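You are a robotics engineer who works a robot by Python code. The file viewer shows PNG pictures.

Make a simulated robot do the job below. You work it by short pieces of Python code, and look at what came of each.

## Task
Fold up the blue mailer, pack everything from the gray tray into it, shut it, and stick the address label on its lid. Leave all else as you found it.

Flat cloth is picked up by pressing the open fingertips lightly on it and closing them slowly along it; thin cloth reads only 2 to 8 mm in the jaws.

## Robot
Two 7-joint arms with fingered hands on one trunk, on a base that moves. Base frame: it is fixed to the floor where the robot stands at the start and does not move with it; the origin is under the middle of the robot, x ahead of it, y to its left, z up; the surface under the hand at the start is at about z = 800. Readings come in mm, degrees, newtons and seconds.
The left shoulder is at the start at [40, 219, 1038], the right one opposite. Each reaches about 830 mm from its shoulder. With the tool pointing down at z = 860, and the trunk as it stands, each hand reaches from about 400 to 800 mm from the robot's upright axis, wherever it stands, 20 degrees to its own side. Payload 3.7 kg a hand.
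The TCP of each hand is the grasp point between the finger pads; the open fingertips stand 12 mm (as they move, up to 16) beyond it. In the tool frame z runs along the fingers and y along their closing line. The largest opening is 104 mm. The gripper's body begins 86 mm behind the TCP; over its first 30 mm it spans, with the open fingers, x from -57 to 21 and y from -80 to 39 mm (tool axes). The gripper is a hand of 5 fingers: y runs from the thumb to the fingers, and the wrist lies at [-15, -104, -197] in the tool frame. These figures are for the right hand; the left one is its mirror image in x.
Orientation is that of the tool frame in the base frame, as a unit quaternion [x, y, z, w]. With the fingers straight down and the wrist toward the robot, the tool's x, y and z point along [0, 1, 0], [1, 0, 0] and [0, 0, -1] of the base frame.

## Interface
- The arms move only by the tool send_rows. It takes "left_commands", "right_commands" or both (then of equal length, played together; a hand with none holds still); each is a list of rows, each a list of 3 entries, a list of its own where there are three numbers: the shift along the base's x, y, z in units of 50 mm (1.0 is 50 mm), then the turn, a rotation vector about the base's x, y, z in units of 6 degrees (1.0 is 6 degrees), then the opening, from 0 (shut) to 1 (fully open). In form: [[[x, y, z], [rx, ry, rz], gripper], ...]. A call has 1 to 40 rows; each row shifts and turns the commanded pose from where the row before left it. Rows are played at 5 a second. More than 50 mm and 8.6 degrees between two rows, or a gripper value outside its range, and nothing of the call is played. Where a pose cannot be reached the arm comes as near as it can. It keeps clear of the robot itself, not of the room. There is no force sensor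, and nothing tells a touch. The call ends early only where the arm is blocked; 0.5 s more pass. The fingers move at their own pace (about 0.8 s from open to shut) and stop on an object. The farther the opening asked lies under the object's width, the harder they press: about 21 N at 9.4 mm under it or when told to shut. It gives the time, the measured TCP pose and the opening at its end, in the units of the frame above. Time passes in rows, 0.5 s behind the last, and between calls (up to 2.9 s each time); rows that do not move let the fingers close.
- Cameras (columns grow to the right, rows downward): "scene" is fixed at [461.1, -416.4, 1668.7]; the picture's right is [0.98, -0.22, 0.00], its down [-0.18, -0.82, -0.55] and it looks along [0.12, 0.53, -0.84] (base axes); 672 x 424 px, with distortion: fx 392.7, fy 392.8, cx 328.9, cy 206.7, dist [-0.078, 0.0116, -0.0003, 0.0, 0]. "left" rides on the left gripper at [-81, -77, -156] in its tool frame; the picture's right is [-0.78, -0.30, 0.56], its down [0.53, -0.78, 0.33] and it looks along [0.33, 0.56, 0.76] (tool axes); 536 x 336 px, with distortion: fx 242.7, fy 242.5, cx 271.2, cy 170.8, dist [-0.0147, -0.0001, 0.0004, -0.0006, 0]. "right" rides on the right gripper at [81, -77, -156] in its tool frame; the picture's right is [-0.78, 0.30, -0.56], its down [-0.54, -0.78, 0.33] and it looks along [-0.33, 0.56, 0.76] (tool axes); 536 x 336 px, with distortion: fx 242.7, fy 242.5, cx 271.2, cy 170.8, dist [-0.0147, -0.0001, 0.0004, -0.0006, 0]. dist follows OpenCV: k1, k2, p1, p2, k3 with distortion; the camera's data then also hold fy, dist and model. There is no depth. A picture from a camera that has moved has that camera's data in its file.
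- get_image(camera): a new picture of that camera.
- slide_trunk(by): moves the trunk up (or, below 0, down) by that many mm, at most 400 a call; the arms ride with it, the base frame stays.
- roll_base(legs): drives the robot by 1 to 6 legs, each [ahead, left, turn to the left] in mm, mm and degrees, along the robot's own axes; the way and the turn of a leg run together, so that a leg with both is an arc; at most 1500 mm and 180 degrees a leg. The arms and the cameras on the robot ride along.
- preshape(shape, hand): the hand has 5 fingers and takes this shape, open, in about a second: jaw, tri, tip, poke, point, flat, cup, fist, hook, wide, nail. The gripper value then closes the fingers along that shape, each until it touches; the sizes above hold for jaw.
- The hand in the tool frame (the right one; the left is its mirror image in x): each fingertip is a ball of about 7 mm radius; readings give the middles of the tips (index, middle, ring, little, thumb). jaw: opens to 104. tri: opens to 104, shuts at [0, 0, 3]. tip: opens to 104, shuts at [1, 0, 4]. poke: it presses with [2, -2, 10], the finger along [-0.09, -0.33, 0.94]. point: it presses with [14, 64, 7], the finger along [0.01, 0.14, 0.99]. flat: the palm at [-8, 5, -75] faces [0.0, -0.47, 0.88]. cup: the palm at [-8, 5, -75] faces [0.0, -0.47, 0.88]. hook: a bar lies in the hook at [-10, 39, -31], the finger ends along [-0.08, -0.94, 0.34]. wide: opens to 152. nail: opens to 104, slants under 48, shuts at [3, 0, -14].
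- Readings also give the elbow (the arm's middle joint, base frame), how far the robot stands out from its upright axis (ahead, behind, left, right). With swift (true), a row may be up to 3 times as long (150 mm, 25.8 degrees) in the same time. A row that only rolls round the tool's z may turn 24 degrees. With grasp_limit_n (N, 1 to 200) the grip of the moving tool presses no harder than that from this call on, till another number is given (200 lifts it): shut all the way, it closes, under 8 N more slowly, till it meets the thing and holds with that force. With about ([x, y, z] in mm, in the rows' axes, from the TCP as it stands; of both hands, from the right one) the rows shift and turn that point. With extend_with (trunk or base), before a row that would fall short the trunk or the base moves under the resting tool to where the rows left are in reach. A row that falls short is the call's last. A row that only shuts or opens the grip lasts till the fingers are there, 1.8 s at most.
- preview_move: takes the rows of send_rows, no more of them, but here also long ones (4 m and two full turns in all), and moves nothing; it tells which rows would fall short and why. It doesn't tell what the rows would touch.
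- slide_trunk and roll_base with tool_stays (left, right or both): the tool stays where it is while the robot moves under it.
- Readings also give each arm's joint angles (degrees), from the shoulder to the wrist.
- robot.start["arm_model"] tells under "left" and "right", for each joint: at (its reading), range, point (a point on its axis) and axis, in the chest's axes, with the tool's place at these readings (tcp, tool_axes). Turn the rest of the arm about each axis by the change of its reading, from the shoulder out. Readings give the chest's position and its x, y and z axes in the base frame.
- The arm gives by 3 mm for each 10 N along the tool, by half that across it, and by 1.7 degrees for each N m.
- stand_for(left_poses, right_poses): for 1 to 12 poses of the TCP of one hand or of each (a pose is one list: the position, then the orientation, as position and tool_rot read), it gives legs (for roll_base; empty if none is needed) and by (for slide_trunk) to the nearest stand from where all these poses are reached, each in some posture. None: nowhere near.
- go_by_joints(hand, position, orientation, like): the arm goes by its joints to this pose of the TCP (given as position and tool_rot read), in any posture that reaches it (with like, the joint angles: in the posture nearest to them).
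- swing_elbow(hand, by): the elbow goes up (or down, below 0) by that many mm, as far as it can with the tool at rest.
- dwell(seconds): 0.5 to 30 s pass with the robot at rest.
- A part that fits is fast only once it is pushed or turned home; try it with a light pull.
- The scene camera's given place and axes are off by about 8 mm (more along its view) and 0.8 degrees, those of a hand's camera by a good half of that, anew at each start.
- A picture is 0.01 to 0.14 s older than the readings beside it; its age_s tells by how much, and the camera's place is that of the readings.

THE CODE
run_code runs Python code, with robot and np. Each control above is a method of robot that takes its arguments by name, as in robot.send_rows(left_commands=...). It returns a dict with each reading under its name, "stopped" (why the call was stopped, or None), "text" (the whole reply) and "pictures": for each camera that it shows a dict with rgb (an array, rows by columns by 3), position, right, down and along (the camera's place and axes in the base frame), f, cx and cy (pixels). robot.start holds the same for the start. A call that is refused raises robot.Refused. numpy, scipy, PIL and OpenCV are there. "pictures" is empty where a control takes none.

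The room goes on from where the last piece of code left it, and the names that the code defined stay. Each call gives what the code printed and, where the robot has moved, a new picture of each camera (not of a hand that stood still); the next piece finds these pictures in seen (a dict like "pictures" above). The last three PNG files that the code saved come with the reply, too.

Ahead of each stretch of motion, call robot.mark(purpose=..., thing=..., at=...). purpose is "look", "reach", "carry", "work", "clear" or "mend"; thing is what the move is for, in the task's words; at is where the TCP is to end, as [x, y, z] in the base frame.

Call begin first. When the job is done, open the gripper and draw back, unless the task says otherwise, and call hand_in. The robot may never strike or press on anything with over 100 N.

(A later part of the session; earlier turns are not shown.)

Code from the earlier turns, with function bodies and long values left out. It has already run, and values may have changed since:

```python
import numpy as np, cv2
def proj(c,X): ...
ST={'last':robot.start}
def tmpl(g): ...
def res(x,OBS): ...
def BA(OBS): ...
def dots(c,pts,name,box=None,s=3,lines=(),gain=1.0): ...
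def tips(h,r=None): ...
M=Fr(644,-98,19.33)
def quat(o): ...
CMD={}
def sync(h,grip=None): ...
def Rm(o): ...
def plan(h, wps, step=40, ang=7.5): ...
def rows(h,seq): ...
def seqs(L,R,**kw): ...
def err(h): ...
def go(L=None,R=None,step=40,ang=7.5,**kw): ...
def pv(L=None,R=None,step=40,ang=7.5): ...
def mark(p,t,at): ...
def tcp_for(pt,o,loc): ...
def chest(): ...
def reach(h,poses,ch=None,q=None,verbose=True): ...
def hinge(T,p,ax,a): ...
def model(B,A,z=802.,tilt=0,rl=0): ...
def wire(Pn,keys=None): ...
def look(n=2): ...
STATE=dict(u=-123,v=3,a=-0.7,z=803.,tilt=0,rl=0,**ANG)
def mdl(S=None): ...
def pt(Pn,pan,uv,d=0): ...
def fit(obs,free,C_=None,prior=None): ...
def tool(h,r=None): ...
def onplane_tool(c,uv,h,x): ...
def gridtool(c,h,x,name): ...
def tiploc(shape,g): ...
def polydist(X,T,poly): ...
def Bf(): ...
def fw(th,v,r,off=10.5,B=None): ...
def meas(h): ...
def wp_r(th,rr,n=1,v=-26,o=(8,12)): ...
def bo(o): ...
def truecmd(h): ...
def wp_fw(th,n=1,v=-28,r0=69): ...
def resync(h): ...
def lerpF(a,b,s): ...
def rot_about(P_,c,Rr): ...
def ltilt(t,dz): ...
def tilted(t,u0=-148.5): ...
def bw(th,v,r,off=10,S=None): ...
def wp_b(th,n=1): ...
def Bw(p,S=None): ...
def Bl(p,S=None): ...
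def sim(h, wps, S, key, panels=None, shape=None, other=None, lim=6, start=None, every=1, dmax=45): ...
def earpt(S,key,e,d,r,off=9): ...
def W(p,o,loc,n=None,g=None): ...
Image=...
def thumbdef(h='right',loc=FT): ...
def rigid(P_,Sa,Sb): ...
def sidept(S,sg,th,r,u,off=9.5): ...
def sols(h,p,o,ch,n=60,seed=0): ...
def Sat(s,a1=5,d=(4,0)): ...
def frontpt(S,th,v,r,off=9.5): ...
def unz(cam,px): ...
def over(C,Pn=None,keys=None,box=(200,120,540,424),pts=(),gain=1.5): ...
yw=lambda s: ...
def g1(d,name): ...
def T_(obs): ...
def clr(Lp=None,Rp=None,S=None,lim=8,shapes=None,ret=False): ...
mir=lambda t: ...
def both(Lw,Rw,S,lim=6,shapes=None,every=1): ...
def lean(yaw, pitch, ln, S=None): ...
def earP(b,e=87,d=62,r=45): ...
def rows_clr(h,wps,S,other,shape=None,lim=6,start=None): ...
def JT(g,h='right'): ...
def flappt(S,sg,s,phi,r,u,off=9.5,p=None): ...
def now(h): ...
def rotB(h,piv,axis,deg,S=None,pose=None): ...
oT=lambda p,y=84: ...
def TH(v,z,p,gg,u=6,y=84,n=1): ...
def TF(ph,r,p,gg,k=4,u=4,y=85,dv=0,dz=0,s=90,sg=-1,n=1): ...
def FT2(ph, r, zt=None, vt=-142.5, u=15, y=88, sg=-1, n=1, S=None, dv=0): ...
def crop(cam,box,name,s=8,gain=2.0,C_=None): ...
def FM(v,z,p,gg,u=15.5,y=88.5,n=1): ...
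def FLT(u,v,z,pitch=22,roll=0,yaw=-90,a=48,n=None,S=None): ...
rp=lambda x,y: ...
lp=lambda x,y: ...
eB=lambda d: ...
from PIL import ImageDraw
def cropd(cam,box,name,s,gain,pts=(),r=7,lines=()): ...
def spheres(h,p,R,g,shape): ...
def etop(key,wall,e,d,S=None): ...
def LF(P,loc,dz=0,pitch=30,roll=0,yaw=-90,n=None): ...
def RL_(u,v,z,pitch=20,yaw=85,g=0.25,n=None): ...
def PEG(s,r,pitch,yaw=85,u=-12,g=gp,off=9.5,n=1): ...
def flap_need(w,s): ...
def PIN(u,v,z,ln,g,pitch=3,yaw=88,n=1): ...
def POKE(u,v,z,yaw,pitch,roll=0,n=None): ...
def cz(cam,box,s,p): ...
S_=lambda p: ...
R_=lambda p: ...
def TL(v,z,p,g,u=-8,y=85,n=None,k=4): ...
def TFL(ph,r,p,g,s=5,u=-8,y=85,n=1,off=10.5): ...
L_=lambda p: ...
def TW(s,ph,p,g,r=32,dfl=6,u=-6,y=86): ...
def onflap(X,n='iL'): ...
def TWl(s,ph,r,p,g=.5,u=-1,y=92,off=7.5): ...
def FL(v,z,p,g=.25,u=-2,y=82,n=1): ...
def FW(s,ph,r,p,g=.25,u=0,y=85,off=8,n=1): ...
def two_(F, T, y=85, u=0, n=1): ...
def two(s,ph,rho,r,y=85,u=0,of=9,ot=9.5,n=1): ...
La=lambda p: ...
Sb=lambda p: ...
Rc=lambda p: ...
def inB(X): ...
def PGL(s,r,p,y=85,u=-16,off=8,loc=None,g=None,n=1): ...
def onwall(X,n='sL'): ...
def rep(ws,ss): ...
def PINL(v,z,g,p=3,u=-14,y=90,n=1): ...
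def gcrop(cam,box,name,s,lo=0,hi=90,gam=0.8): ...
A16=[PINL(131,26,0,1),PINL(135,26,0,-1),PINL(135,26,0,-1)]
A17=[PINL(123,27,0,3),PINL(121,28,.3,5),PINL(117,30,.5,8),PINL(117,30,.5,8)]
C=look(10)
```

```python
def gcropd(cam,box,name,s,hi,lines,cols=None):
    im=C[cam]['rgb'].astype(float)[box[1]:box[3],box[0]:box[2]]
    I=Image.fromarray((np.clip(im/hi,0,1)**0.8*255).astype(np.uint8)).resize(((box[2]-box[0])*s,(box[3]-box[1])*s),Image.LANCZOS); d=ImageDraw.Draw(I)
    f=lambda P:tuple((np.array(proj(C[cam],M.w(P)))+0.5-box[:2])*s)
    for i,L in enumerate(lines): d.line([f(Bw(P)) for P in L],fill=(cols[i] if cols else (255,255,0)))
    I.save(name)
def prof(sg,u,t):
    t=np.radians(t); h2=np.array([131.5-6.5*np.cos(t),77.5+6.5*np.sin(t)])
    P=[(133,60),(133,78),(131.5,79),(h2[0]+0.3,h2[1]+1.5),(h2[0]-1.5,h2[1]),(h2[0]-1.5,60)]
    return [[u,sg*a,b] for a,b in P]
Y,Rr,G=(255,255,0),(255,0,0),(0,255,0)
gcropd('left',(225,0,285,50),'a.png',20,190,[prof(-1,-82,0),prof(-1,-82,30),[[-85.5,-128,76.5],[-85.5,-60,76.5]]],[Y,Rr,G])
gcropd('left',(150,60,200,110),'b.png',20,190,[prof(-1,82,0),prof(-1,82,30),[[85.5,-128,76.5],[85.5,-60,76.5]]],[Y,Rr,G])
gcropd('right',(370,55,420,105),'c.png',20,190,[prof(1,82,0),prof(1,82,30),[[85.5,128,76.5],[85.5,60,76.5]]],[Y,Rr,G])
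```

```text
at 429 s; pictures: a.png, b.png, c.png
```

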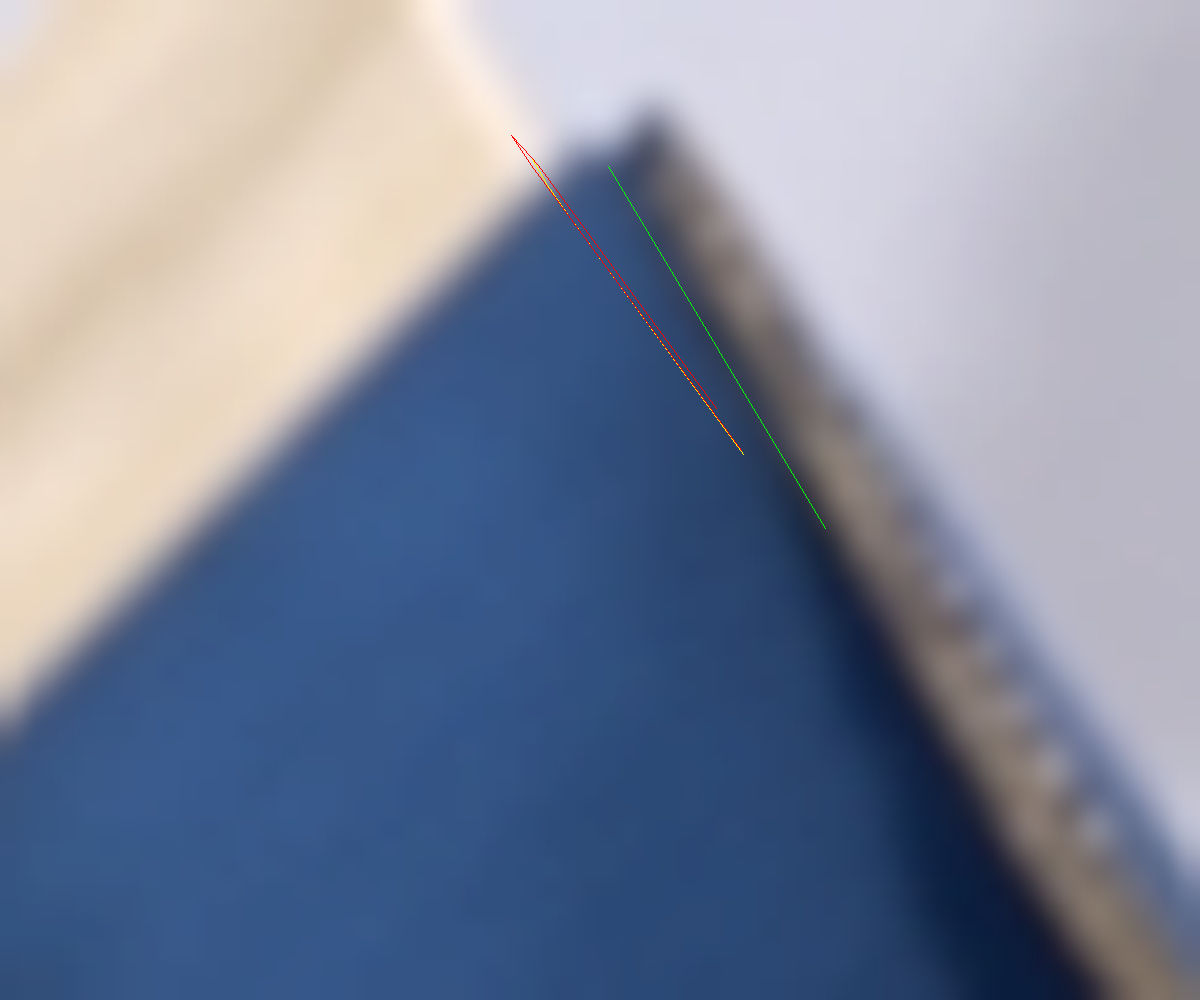

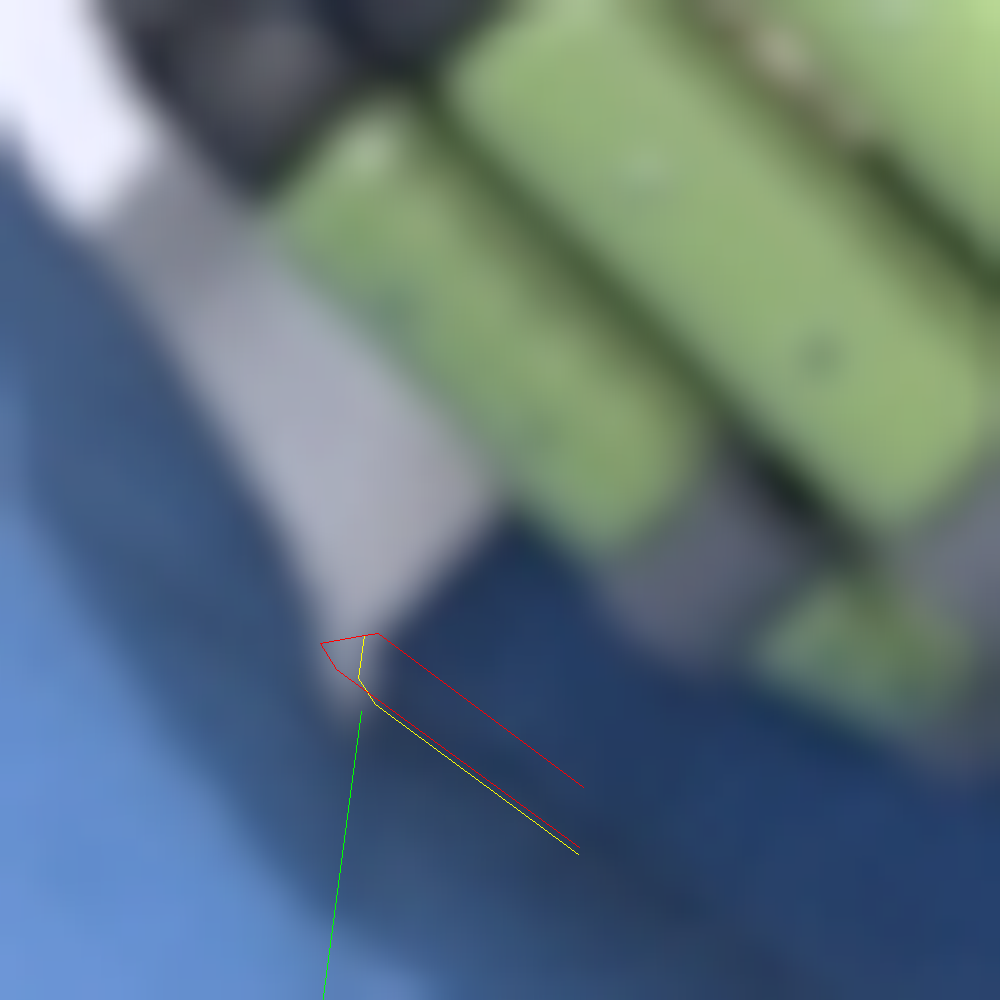

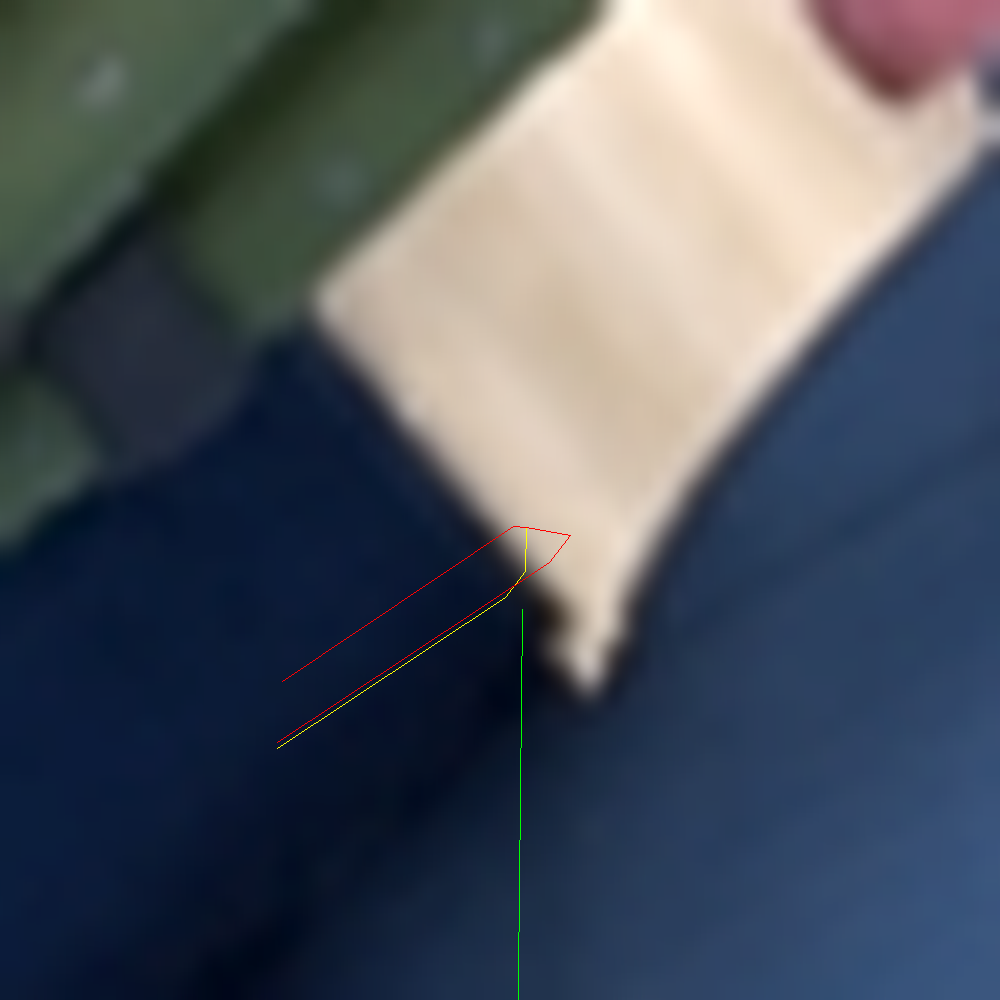

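```python
A18=[PINL(120,24,.38,6),PINL(121,16,.33,5),PINL(120,11.5,.33,4),PINL(121,11.5,0,4),PINL(121,11.5,0,4,n=2),PINL(126,12,0,5),PINL(128,14,0,11),PINL(129,16,0,17),PINL(129,16,0,17)]
for w in A18[1:3]+A18[-1:]: print([x for x in clr((w[0],w[1],max(w[2],.22)),CMD['right'],dict(STATE,iL=163,pL=90),5,None,True) if x.startswith('l:')])
mark('work','left side flap of the mailer',A18[-1][0])
r=go(L=A18[:5])
print(Bl(M.l(tips('left'))).round(1)); print(np.array(ST['last']['left_fingertips']).round(1).tolist()); print(err('right'))
C=look(3)
crop('right',(260,0,410,130),'c.png',8,4)
crop('left',(230,100,400,260),'a.png',7,2.2)
```

```text
['l:sL thenar4,thumb4', 'l:iL index-2,middle-2,ring0,little4']
['l:table 2 thumb', 'l:base index4,middle3', 'l:sL thenar1,thumb3', 'l:iL index-2,middle-2,ring-0,little3']
['l:table 3 thumb', 'l:sL thumb5', 'l:iL indexP-0,index-8,middle-8,ring-8,littleP1,little-8']
t 430.5 stopped None base [-3.9, -332.2, 18.8] chest [-1.7, -332.0, 1036.8]
  left M [-132.1   82.   813.9] w 29.5 jaw q [66, 24, -49, 67, 91, -85, -57]
  right M [-123.3 -171.5  832.2] w 6.8 jaw q [74, 30, -56, 60, 102, -89, -68]
  err left [ 1.7  0.1 -0.1] [-0.1  0.1 -0.1] tips [[-138.4, 59.5, 811.4], [-120.9, 59.0, 812.7], [-132.3, 99.2, 810.5]]
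[[-18.5  98.5   8.9]
 [ -1.   98.2  10.2]
 [ 15.8  98.5  12.6]
 [ 30.3 101.5  24.9]
 [-12.7 138.2   8. ]]
[[-6.1, 22.4, 4.1], [11.4, 22.8, 2.8], [28.2, 22.6, 0.4], [42.6, 20.5, -12.1], [-0.4, -17.3, 2.2]]
(array([-1. ,  0.3, -0.3]), array([ 0.1, -0. ,  0.2]))
at 431 s; pictures: scene, left, c.png, a.png
```

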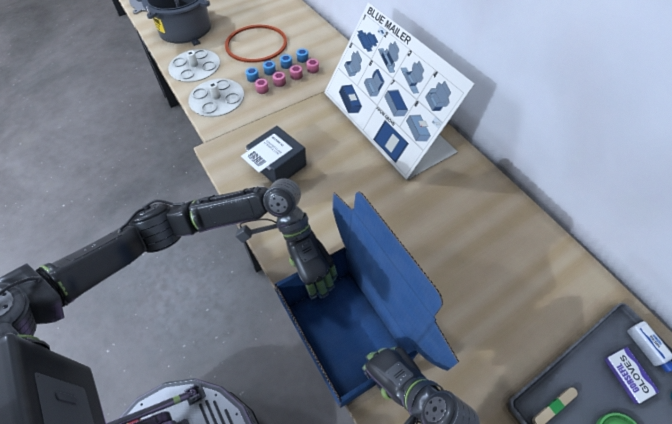

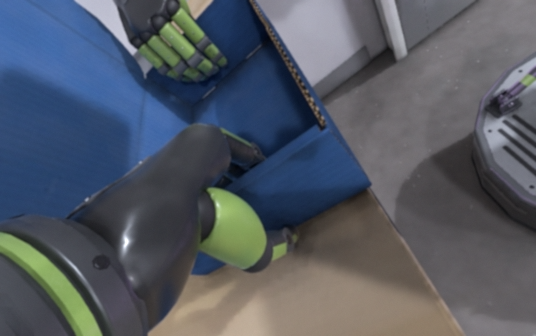

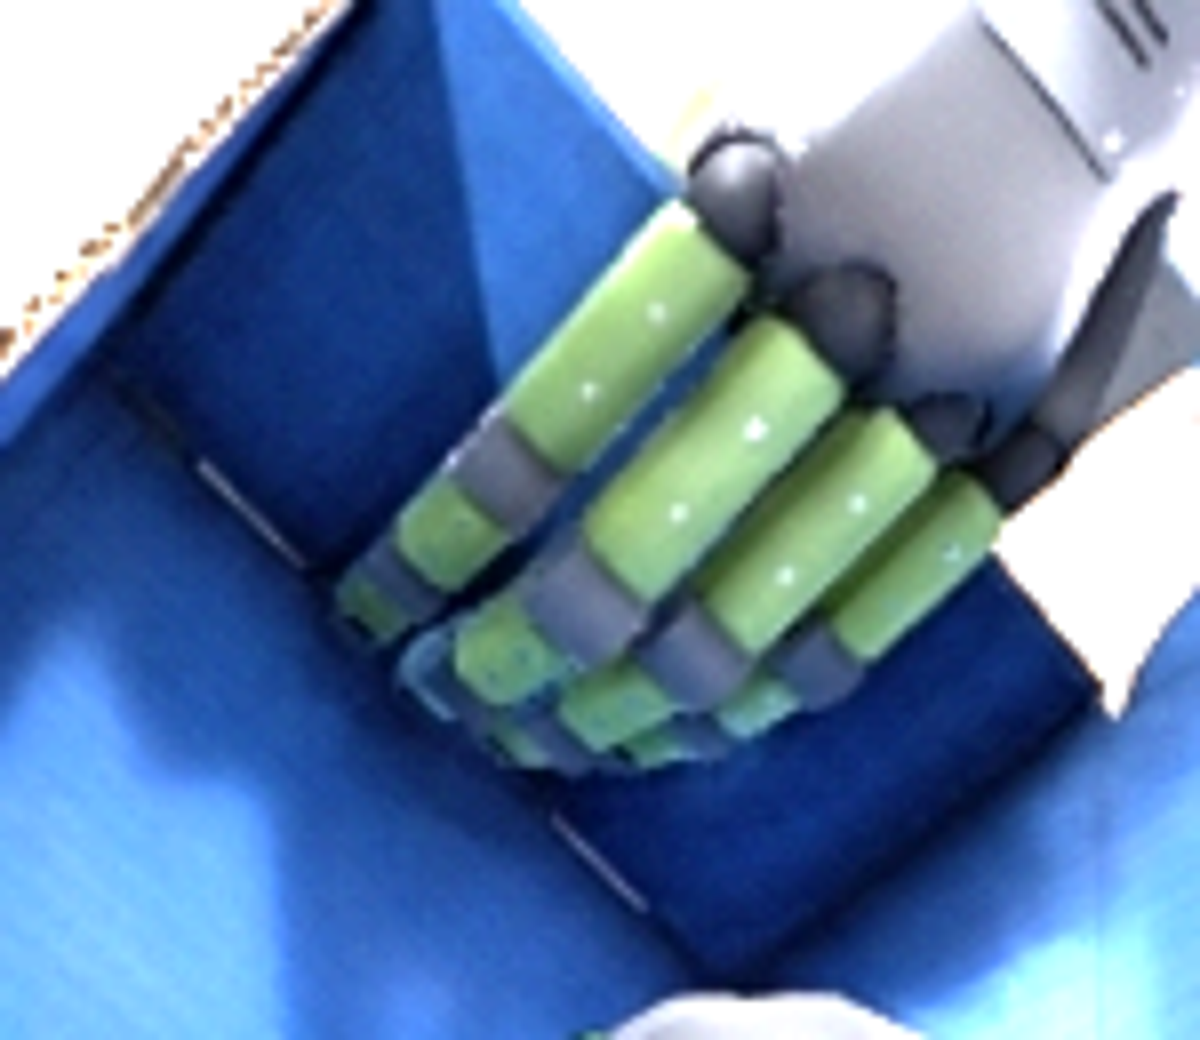

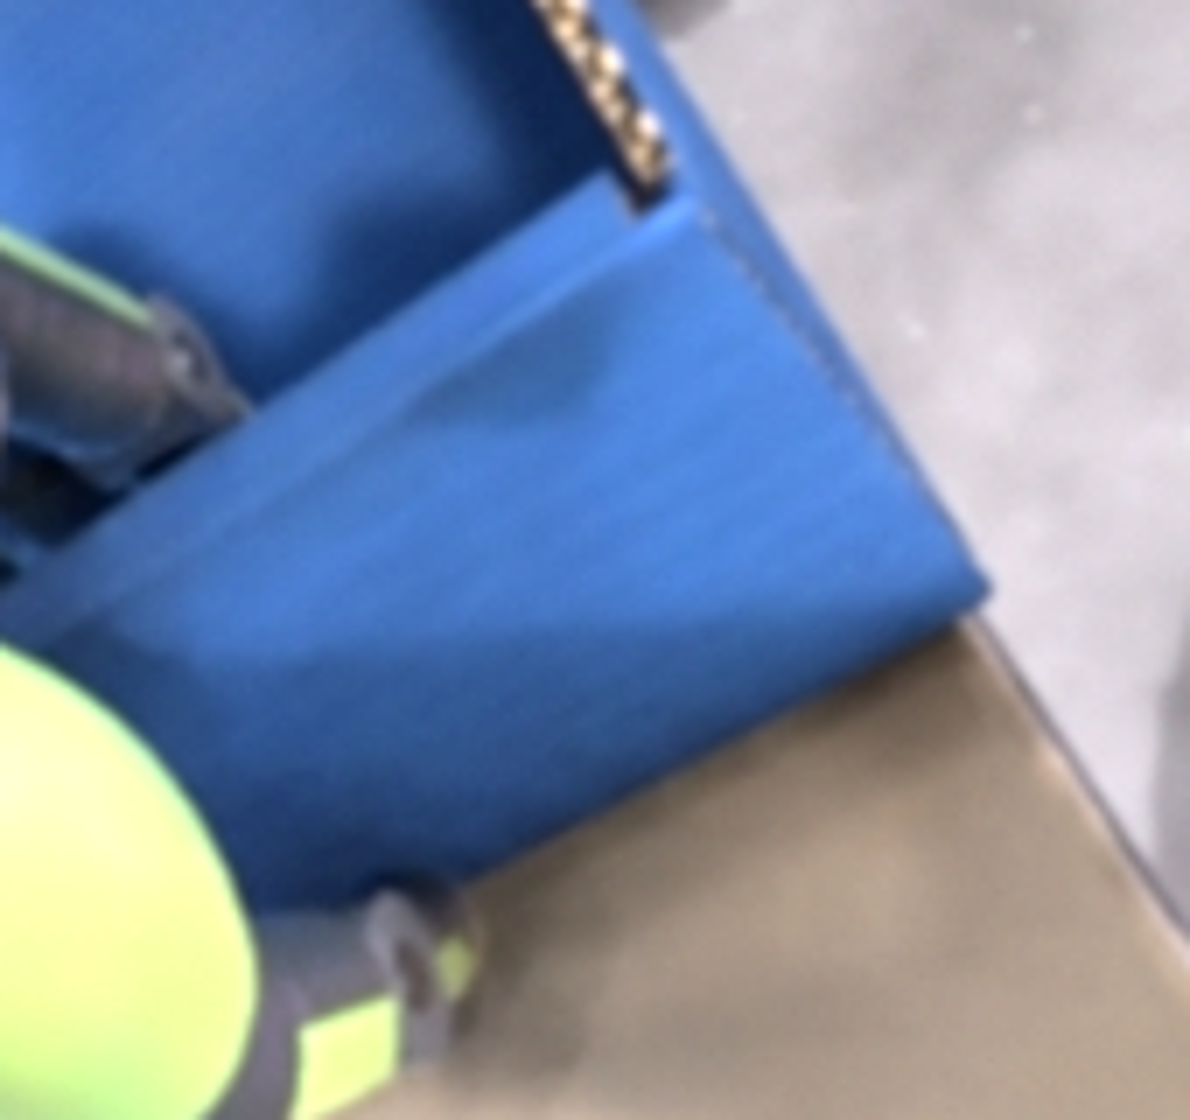

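```python
A19=[PINL(126,11.7,0,5),PINL(129,12.5,0,9),PINL(130,13.5,0,14),PINL(130,14,0,18),PINL(130,14,0,18)]
r=go(L=A19)
print(Bl(M.l(tips('left'))).round(1)); print(np.array(ST['last']['left_fingertips']).round(1).tolist()); print(err('right'))
C=look(3)
crop('right',(260,0,410,130),'c.png',8,4)
crop('left',(230,100,400,260),'a.png',7,2.2)
```

```text
t 431.8 stopped None base [-3.9, -332.2, 18.8] chest [-1.9, -332.0, 1036.8]
  left M [-134.6   91.3  813.7] w 23.9 jaw q [60, 26, -41, 65, 100, -84, -65]
  right M [-122.9 -169.   835. ] w 7.5 jaw q [74, 30, -56, 59, 102, -89, -68]
  err left [-0.9  0.4 -2.8] [ 1.2 -0.2 -1.1] tips [[-140.4, 71.8, 815.3], [-123.9, 71.8, 816.2], [-135.5, 102.9, 809.1]]
[[-20.6 110.8  12.8]
 [ -4.1 110.9  13.7]
 [ 10.9 111.6  18.8]
 [ 27.1 114.2  28.9]
 [-16.  141.9   6.6]]
[[-5.3, 19.3, 4.1], [11.2, 19.1, 3.2], [26.2, 19.6, -1.9], [42.4, 19.7, -12.4], [-1.3, -12.4, 1.1]]
(array([-0.5,  2.8,  2.5]), array([ 0.4, -0.2,  0.2]))
at 432 s; pictures: scene, left, c.png, a.png
```

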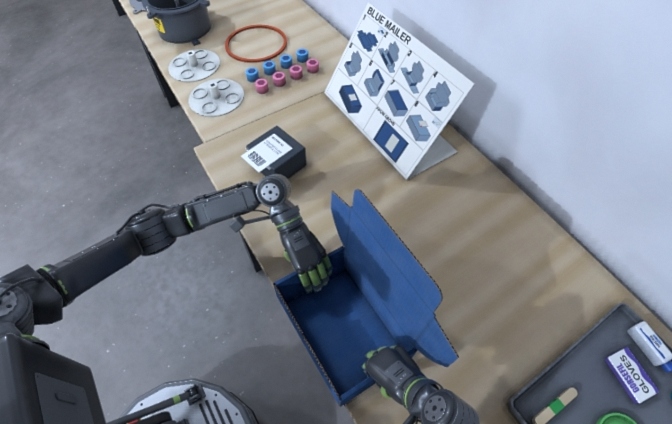

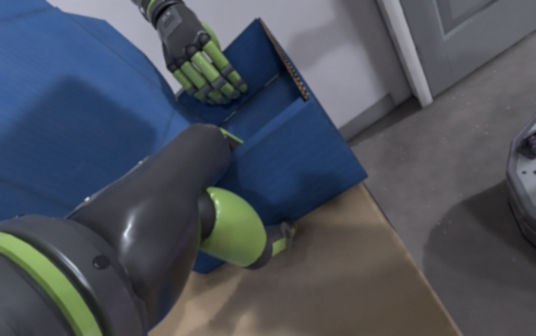

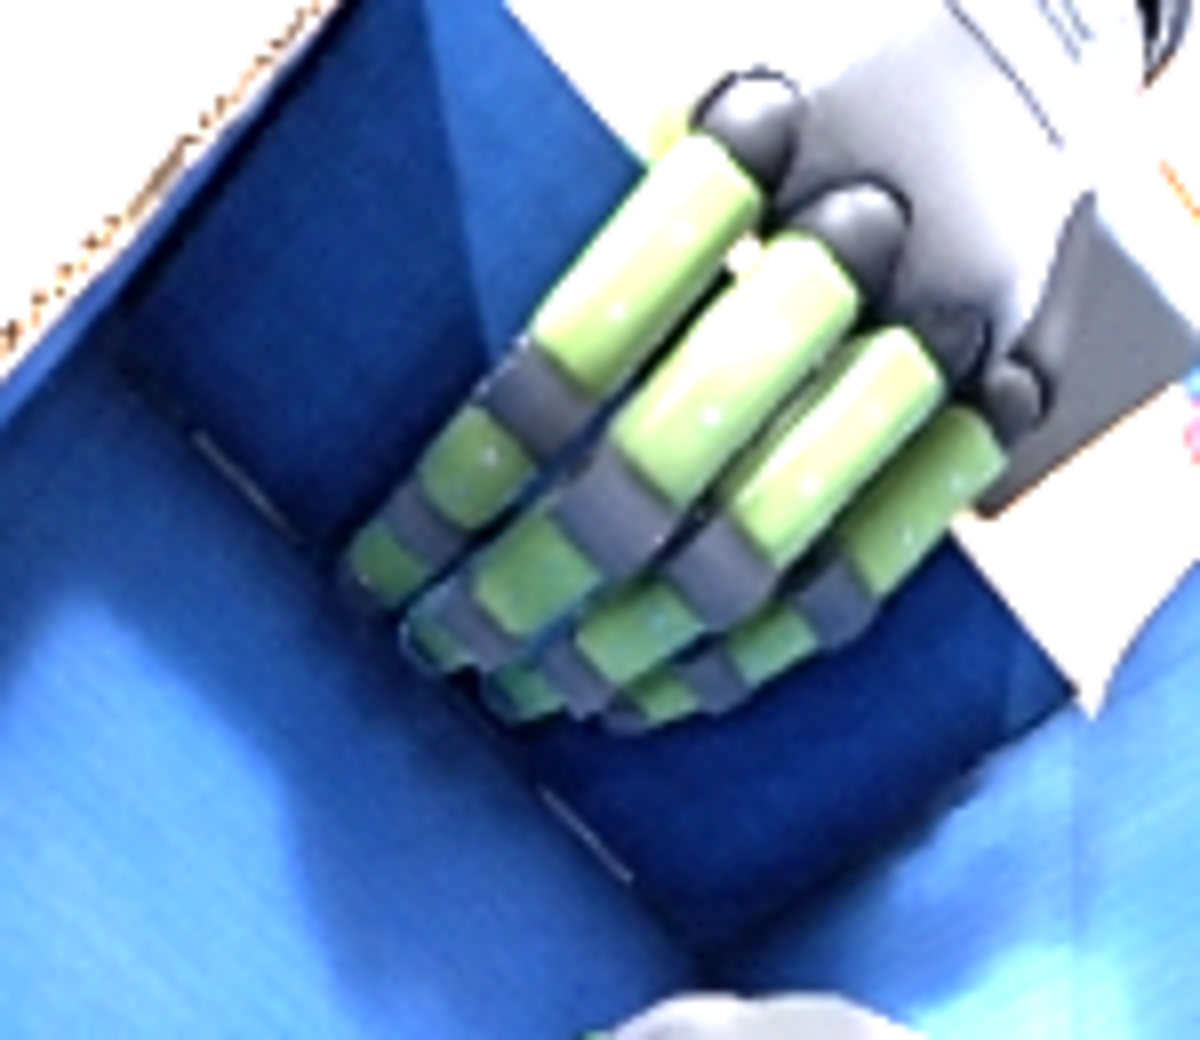

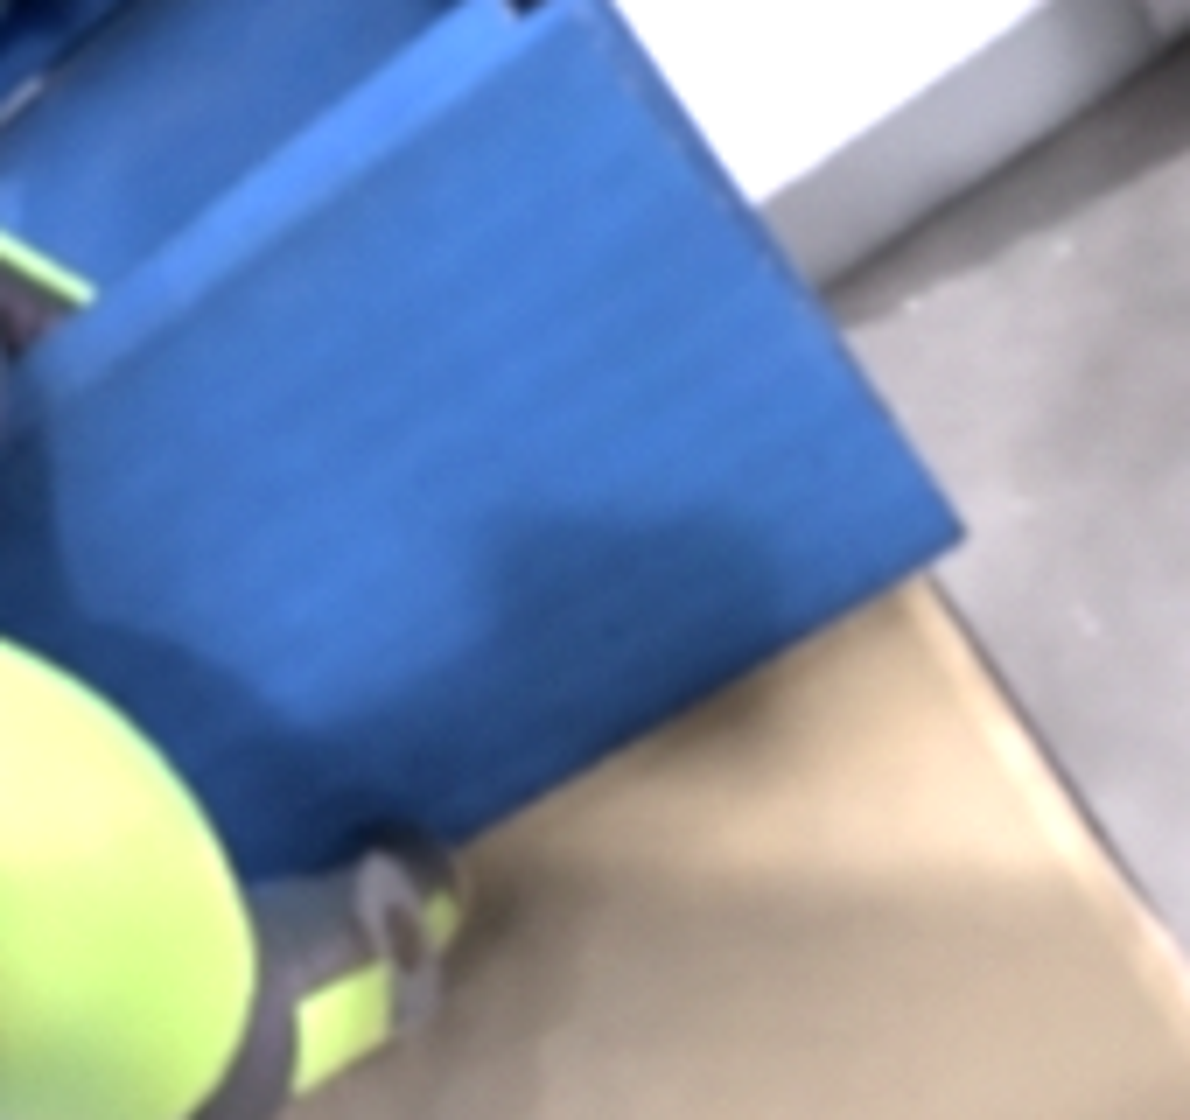

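```python
A20=[PINL(134,14.5,0,15),PINL(138,15,0,12),PINL(141,15.5,0,9),PINL(141,15.5,0,9)]
r=go(L=A20)
print(Bl(M.l(tips('left'))).round(1)); print(np.array(ST['last']['left_fingertips']).round(1).tolist()); print(err('right'))
C=look(3)
crop('right',(260,0,410,130),'c.png',8,4)
crop('left',(230,60,400,220),'a.png',7,2.2)
crop('scene',(250,235,380,345),'b.png',9,3.0)
```

```text
t 433.0 stopped None base [-3.9, -332.2, 18.8] chest [-1.8, -331.9, 1036.8]
  left M [-133.    98.3  819.2] w 20.7 jaw q [64, 26, -45, 67, 95, -86, -61]
  right M [-122.6 -166.3  833.5] w 8.1 jaw q [74, 30, -56, 60, 102, -88, -68]
  err left [ 0.6 -3.7  1.2] [-0.4 -0.1 -0.6] tips [[-138.2, 79.8, 818.4], [-122.1, 78.7, 819.2], [-133.9, 107.1, 817.0]]
[[-18.5 118.8  15.9]
 [ -2.4 117.9  16.7]
 [ 13.7 118.6  19.7]
 [ 29.5 119.9  31.9]
 [-14.4 146.2  14.5]]
[[-4.9, 18.2, 3.8], [11.2, 19.1, 3.2], [27.3, 18.7, 0.1], [43.1, 19.3, -12.1], [-1.1, -9.1, 0.7]]
(array([-0.2,  5.4,  1. ]), array([ 0.4, -0.1,  0.5]))
at 433 s; pictures: scene, left, c.png, a.png, b.png
```

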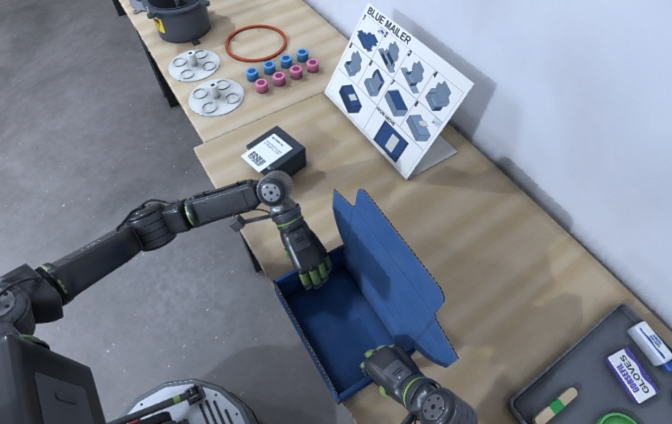

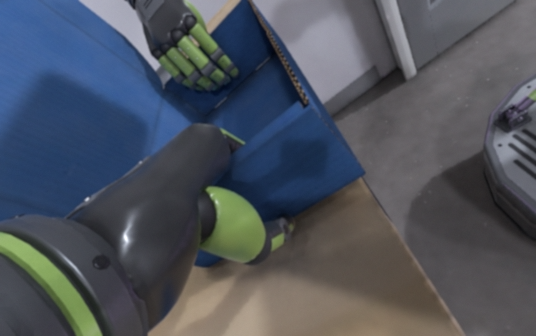

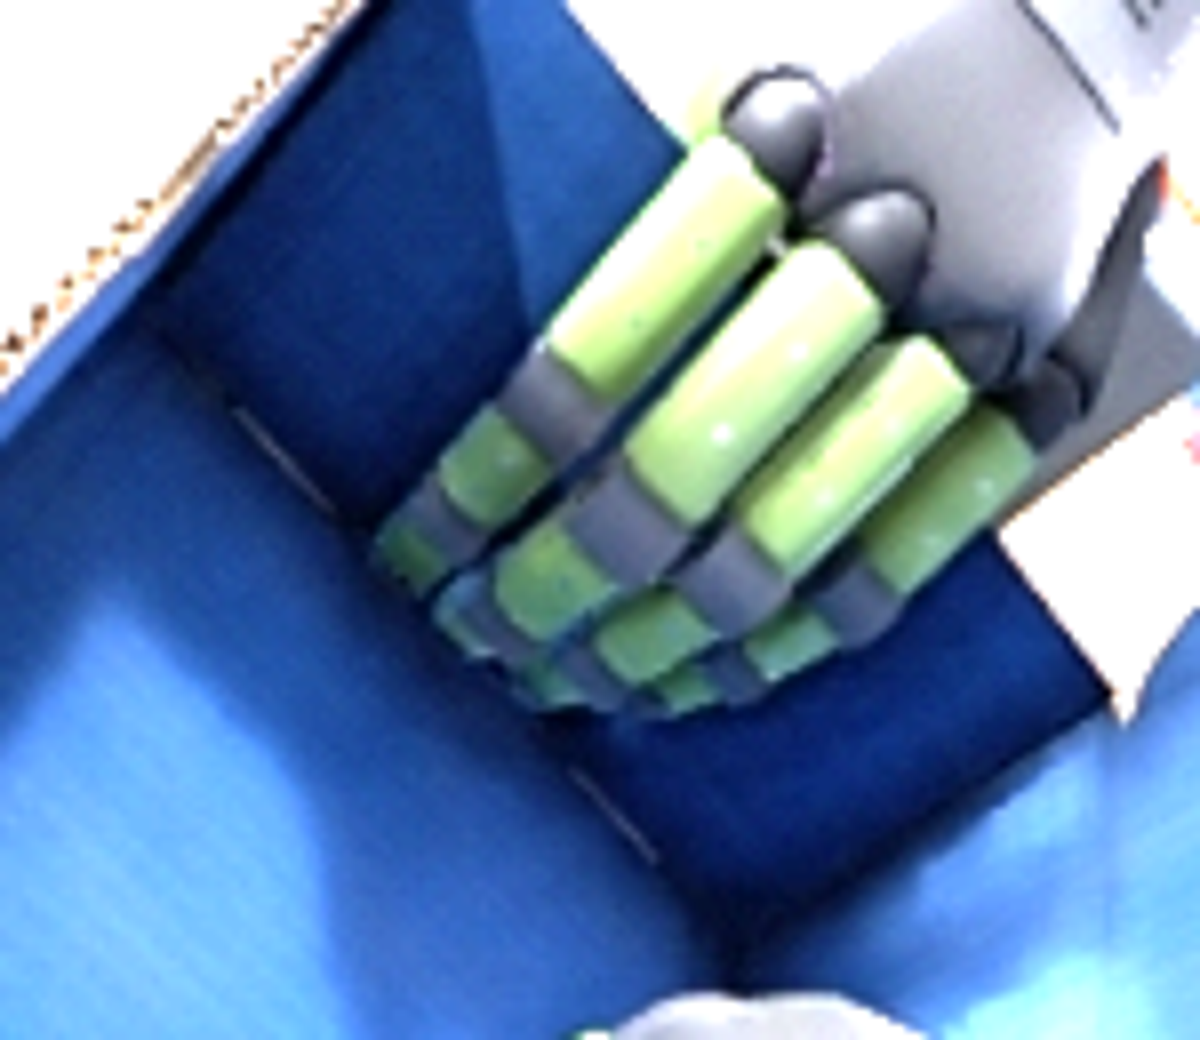

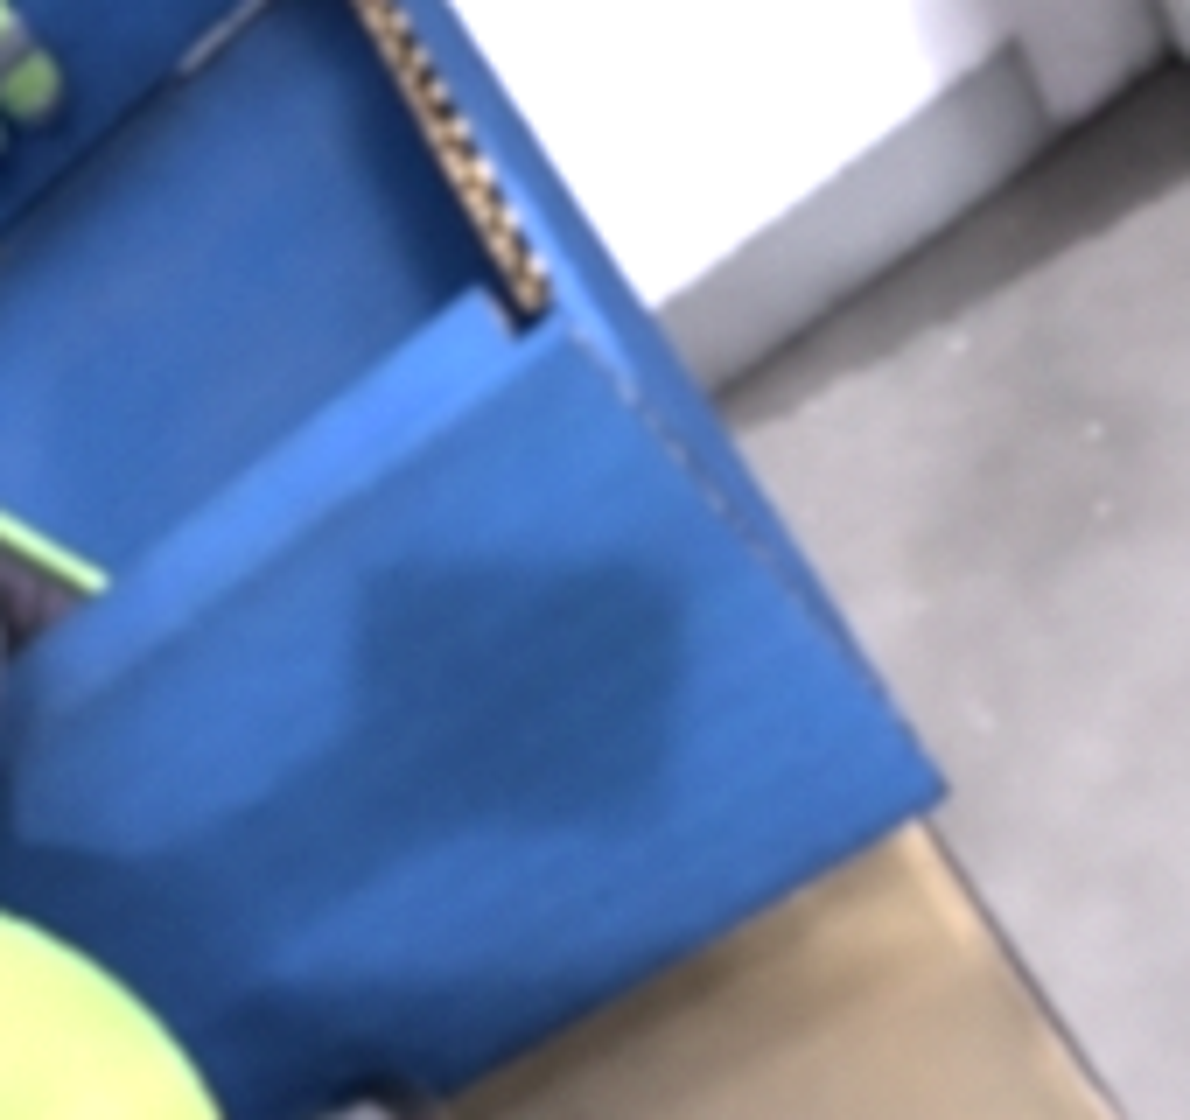

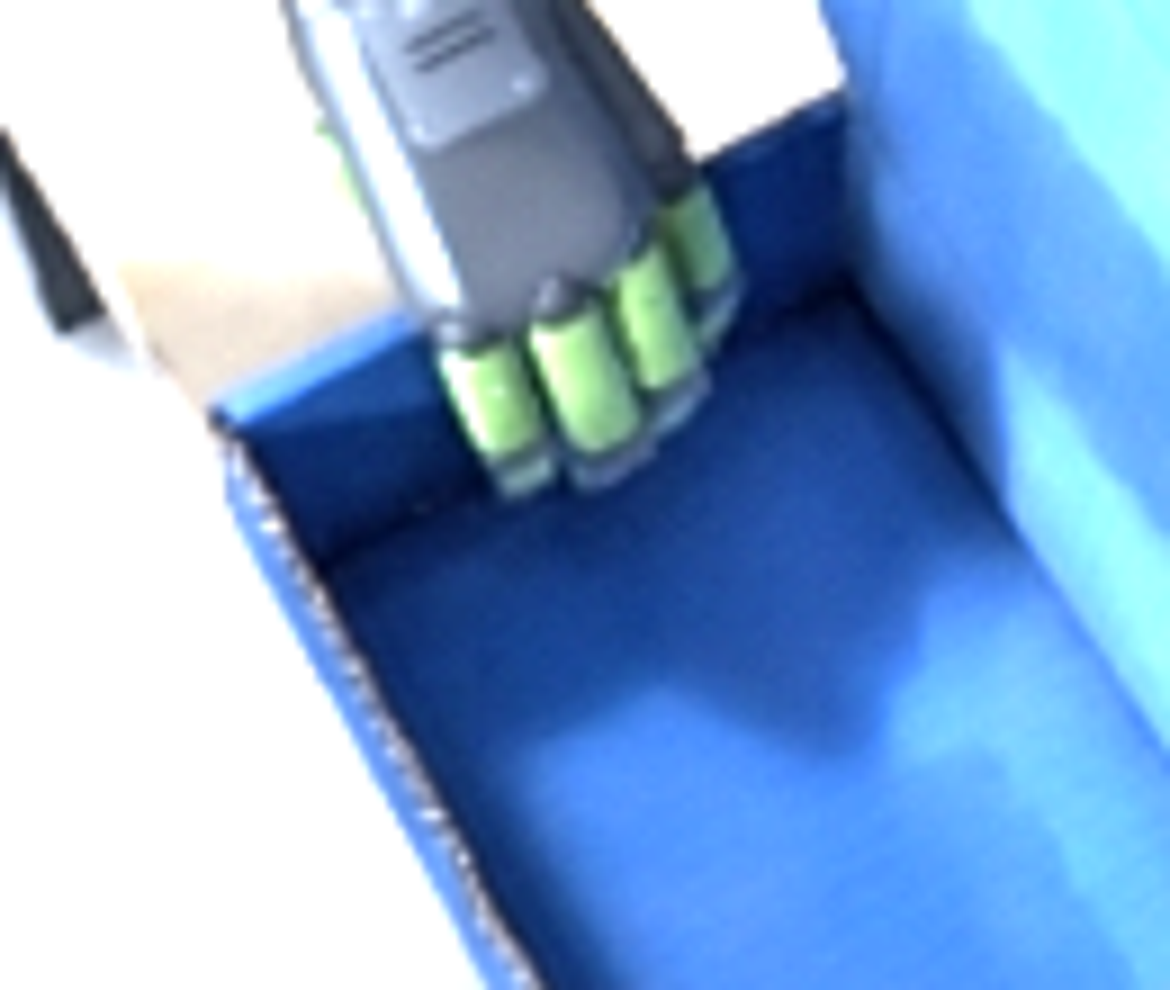

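```python
A21=[PINL(143,15.5,0,13),PINL(145,15.5,0,18),PINL(146,15.5,0,18)]
r=go(L=A21)
print(Bl(M.l(tips('left'))).round(1)); print(np.array(ST['last']['left_fingertips']).round(1).tolist()); print(err('right'))
C=look(3)
crop('right',(260,0,410,130),'c.png',8,4)
crop('left',(230,60,400,220),'a.png',7,2.2)
crop('scene',(250,235,380,345),'b.png',9,3.0)
```

```text
t 434.1 stopped None base [-3.9, -332.2, 18.8] chest [-2.1, -332.1, 1036.8]
  left M [-135.   101.1  815.1] w 17.2 jaw q [61, 27, -41, 65, 100, -86, -66]
  right M [-122.3 -162.8  836.5] w 8.6 jaw q [74, 30, -56, 60, 102, -88, -68]
  err left [-1.4 -5.8 -2.9] [ 1.9 -0.3 -1.9] tips [[-141.3, 84.5, 816.0], [-124.5, 84.2, 816.8], [-135.4, 110.6, 811.7]]
[[-21.5 123.5  13.5]
 [ -4.7 123.4  14.3]
 [ 10.6 123.3  18.7]
 [ 26.3 121.2  30.4]
 [-15.9 149.7   9.2]]
[[-5.6, 16.4, 3.8], [11.2, 16.2, 3.0], [26.6, 17.0, -1.3], [42.4, 21.7, -12.0], [-0.9, -10.1, 0.6]]
(array([0. , 8.9, 4. ]), array([ 0.8, -0.4,  0.6]))
at 434 s; pictures: scene, right, left, c.png, a.png, b.png
```

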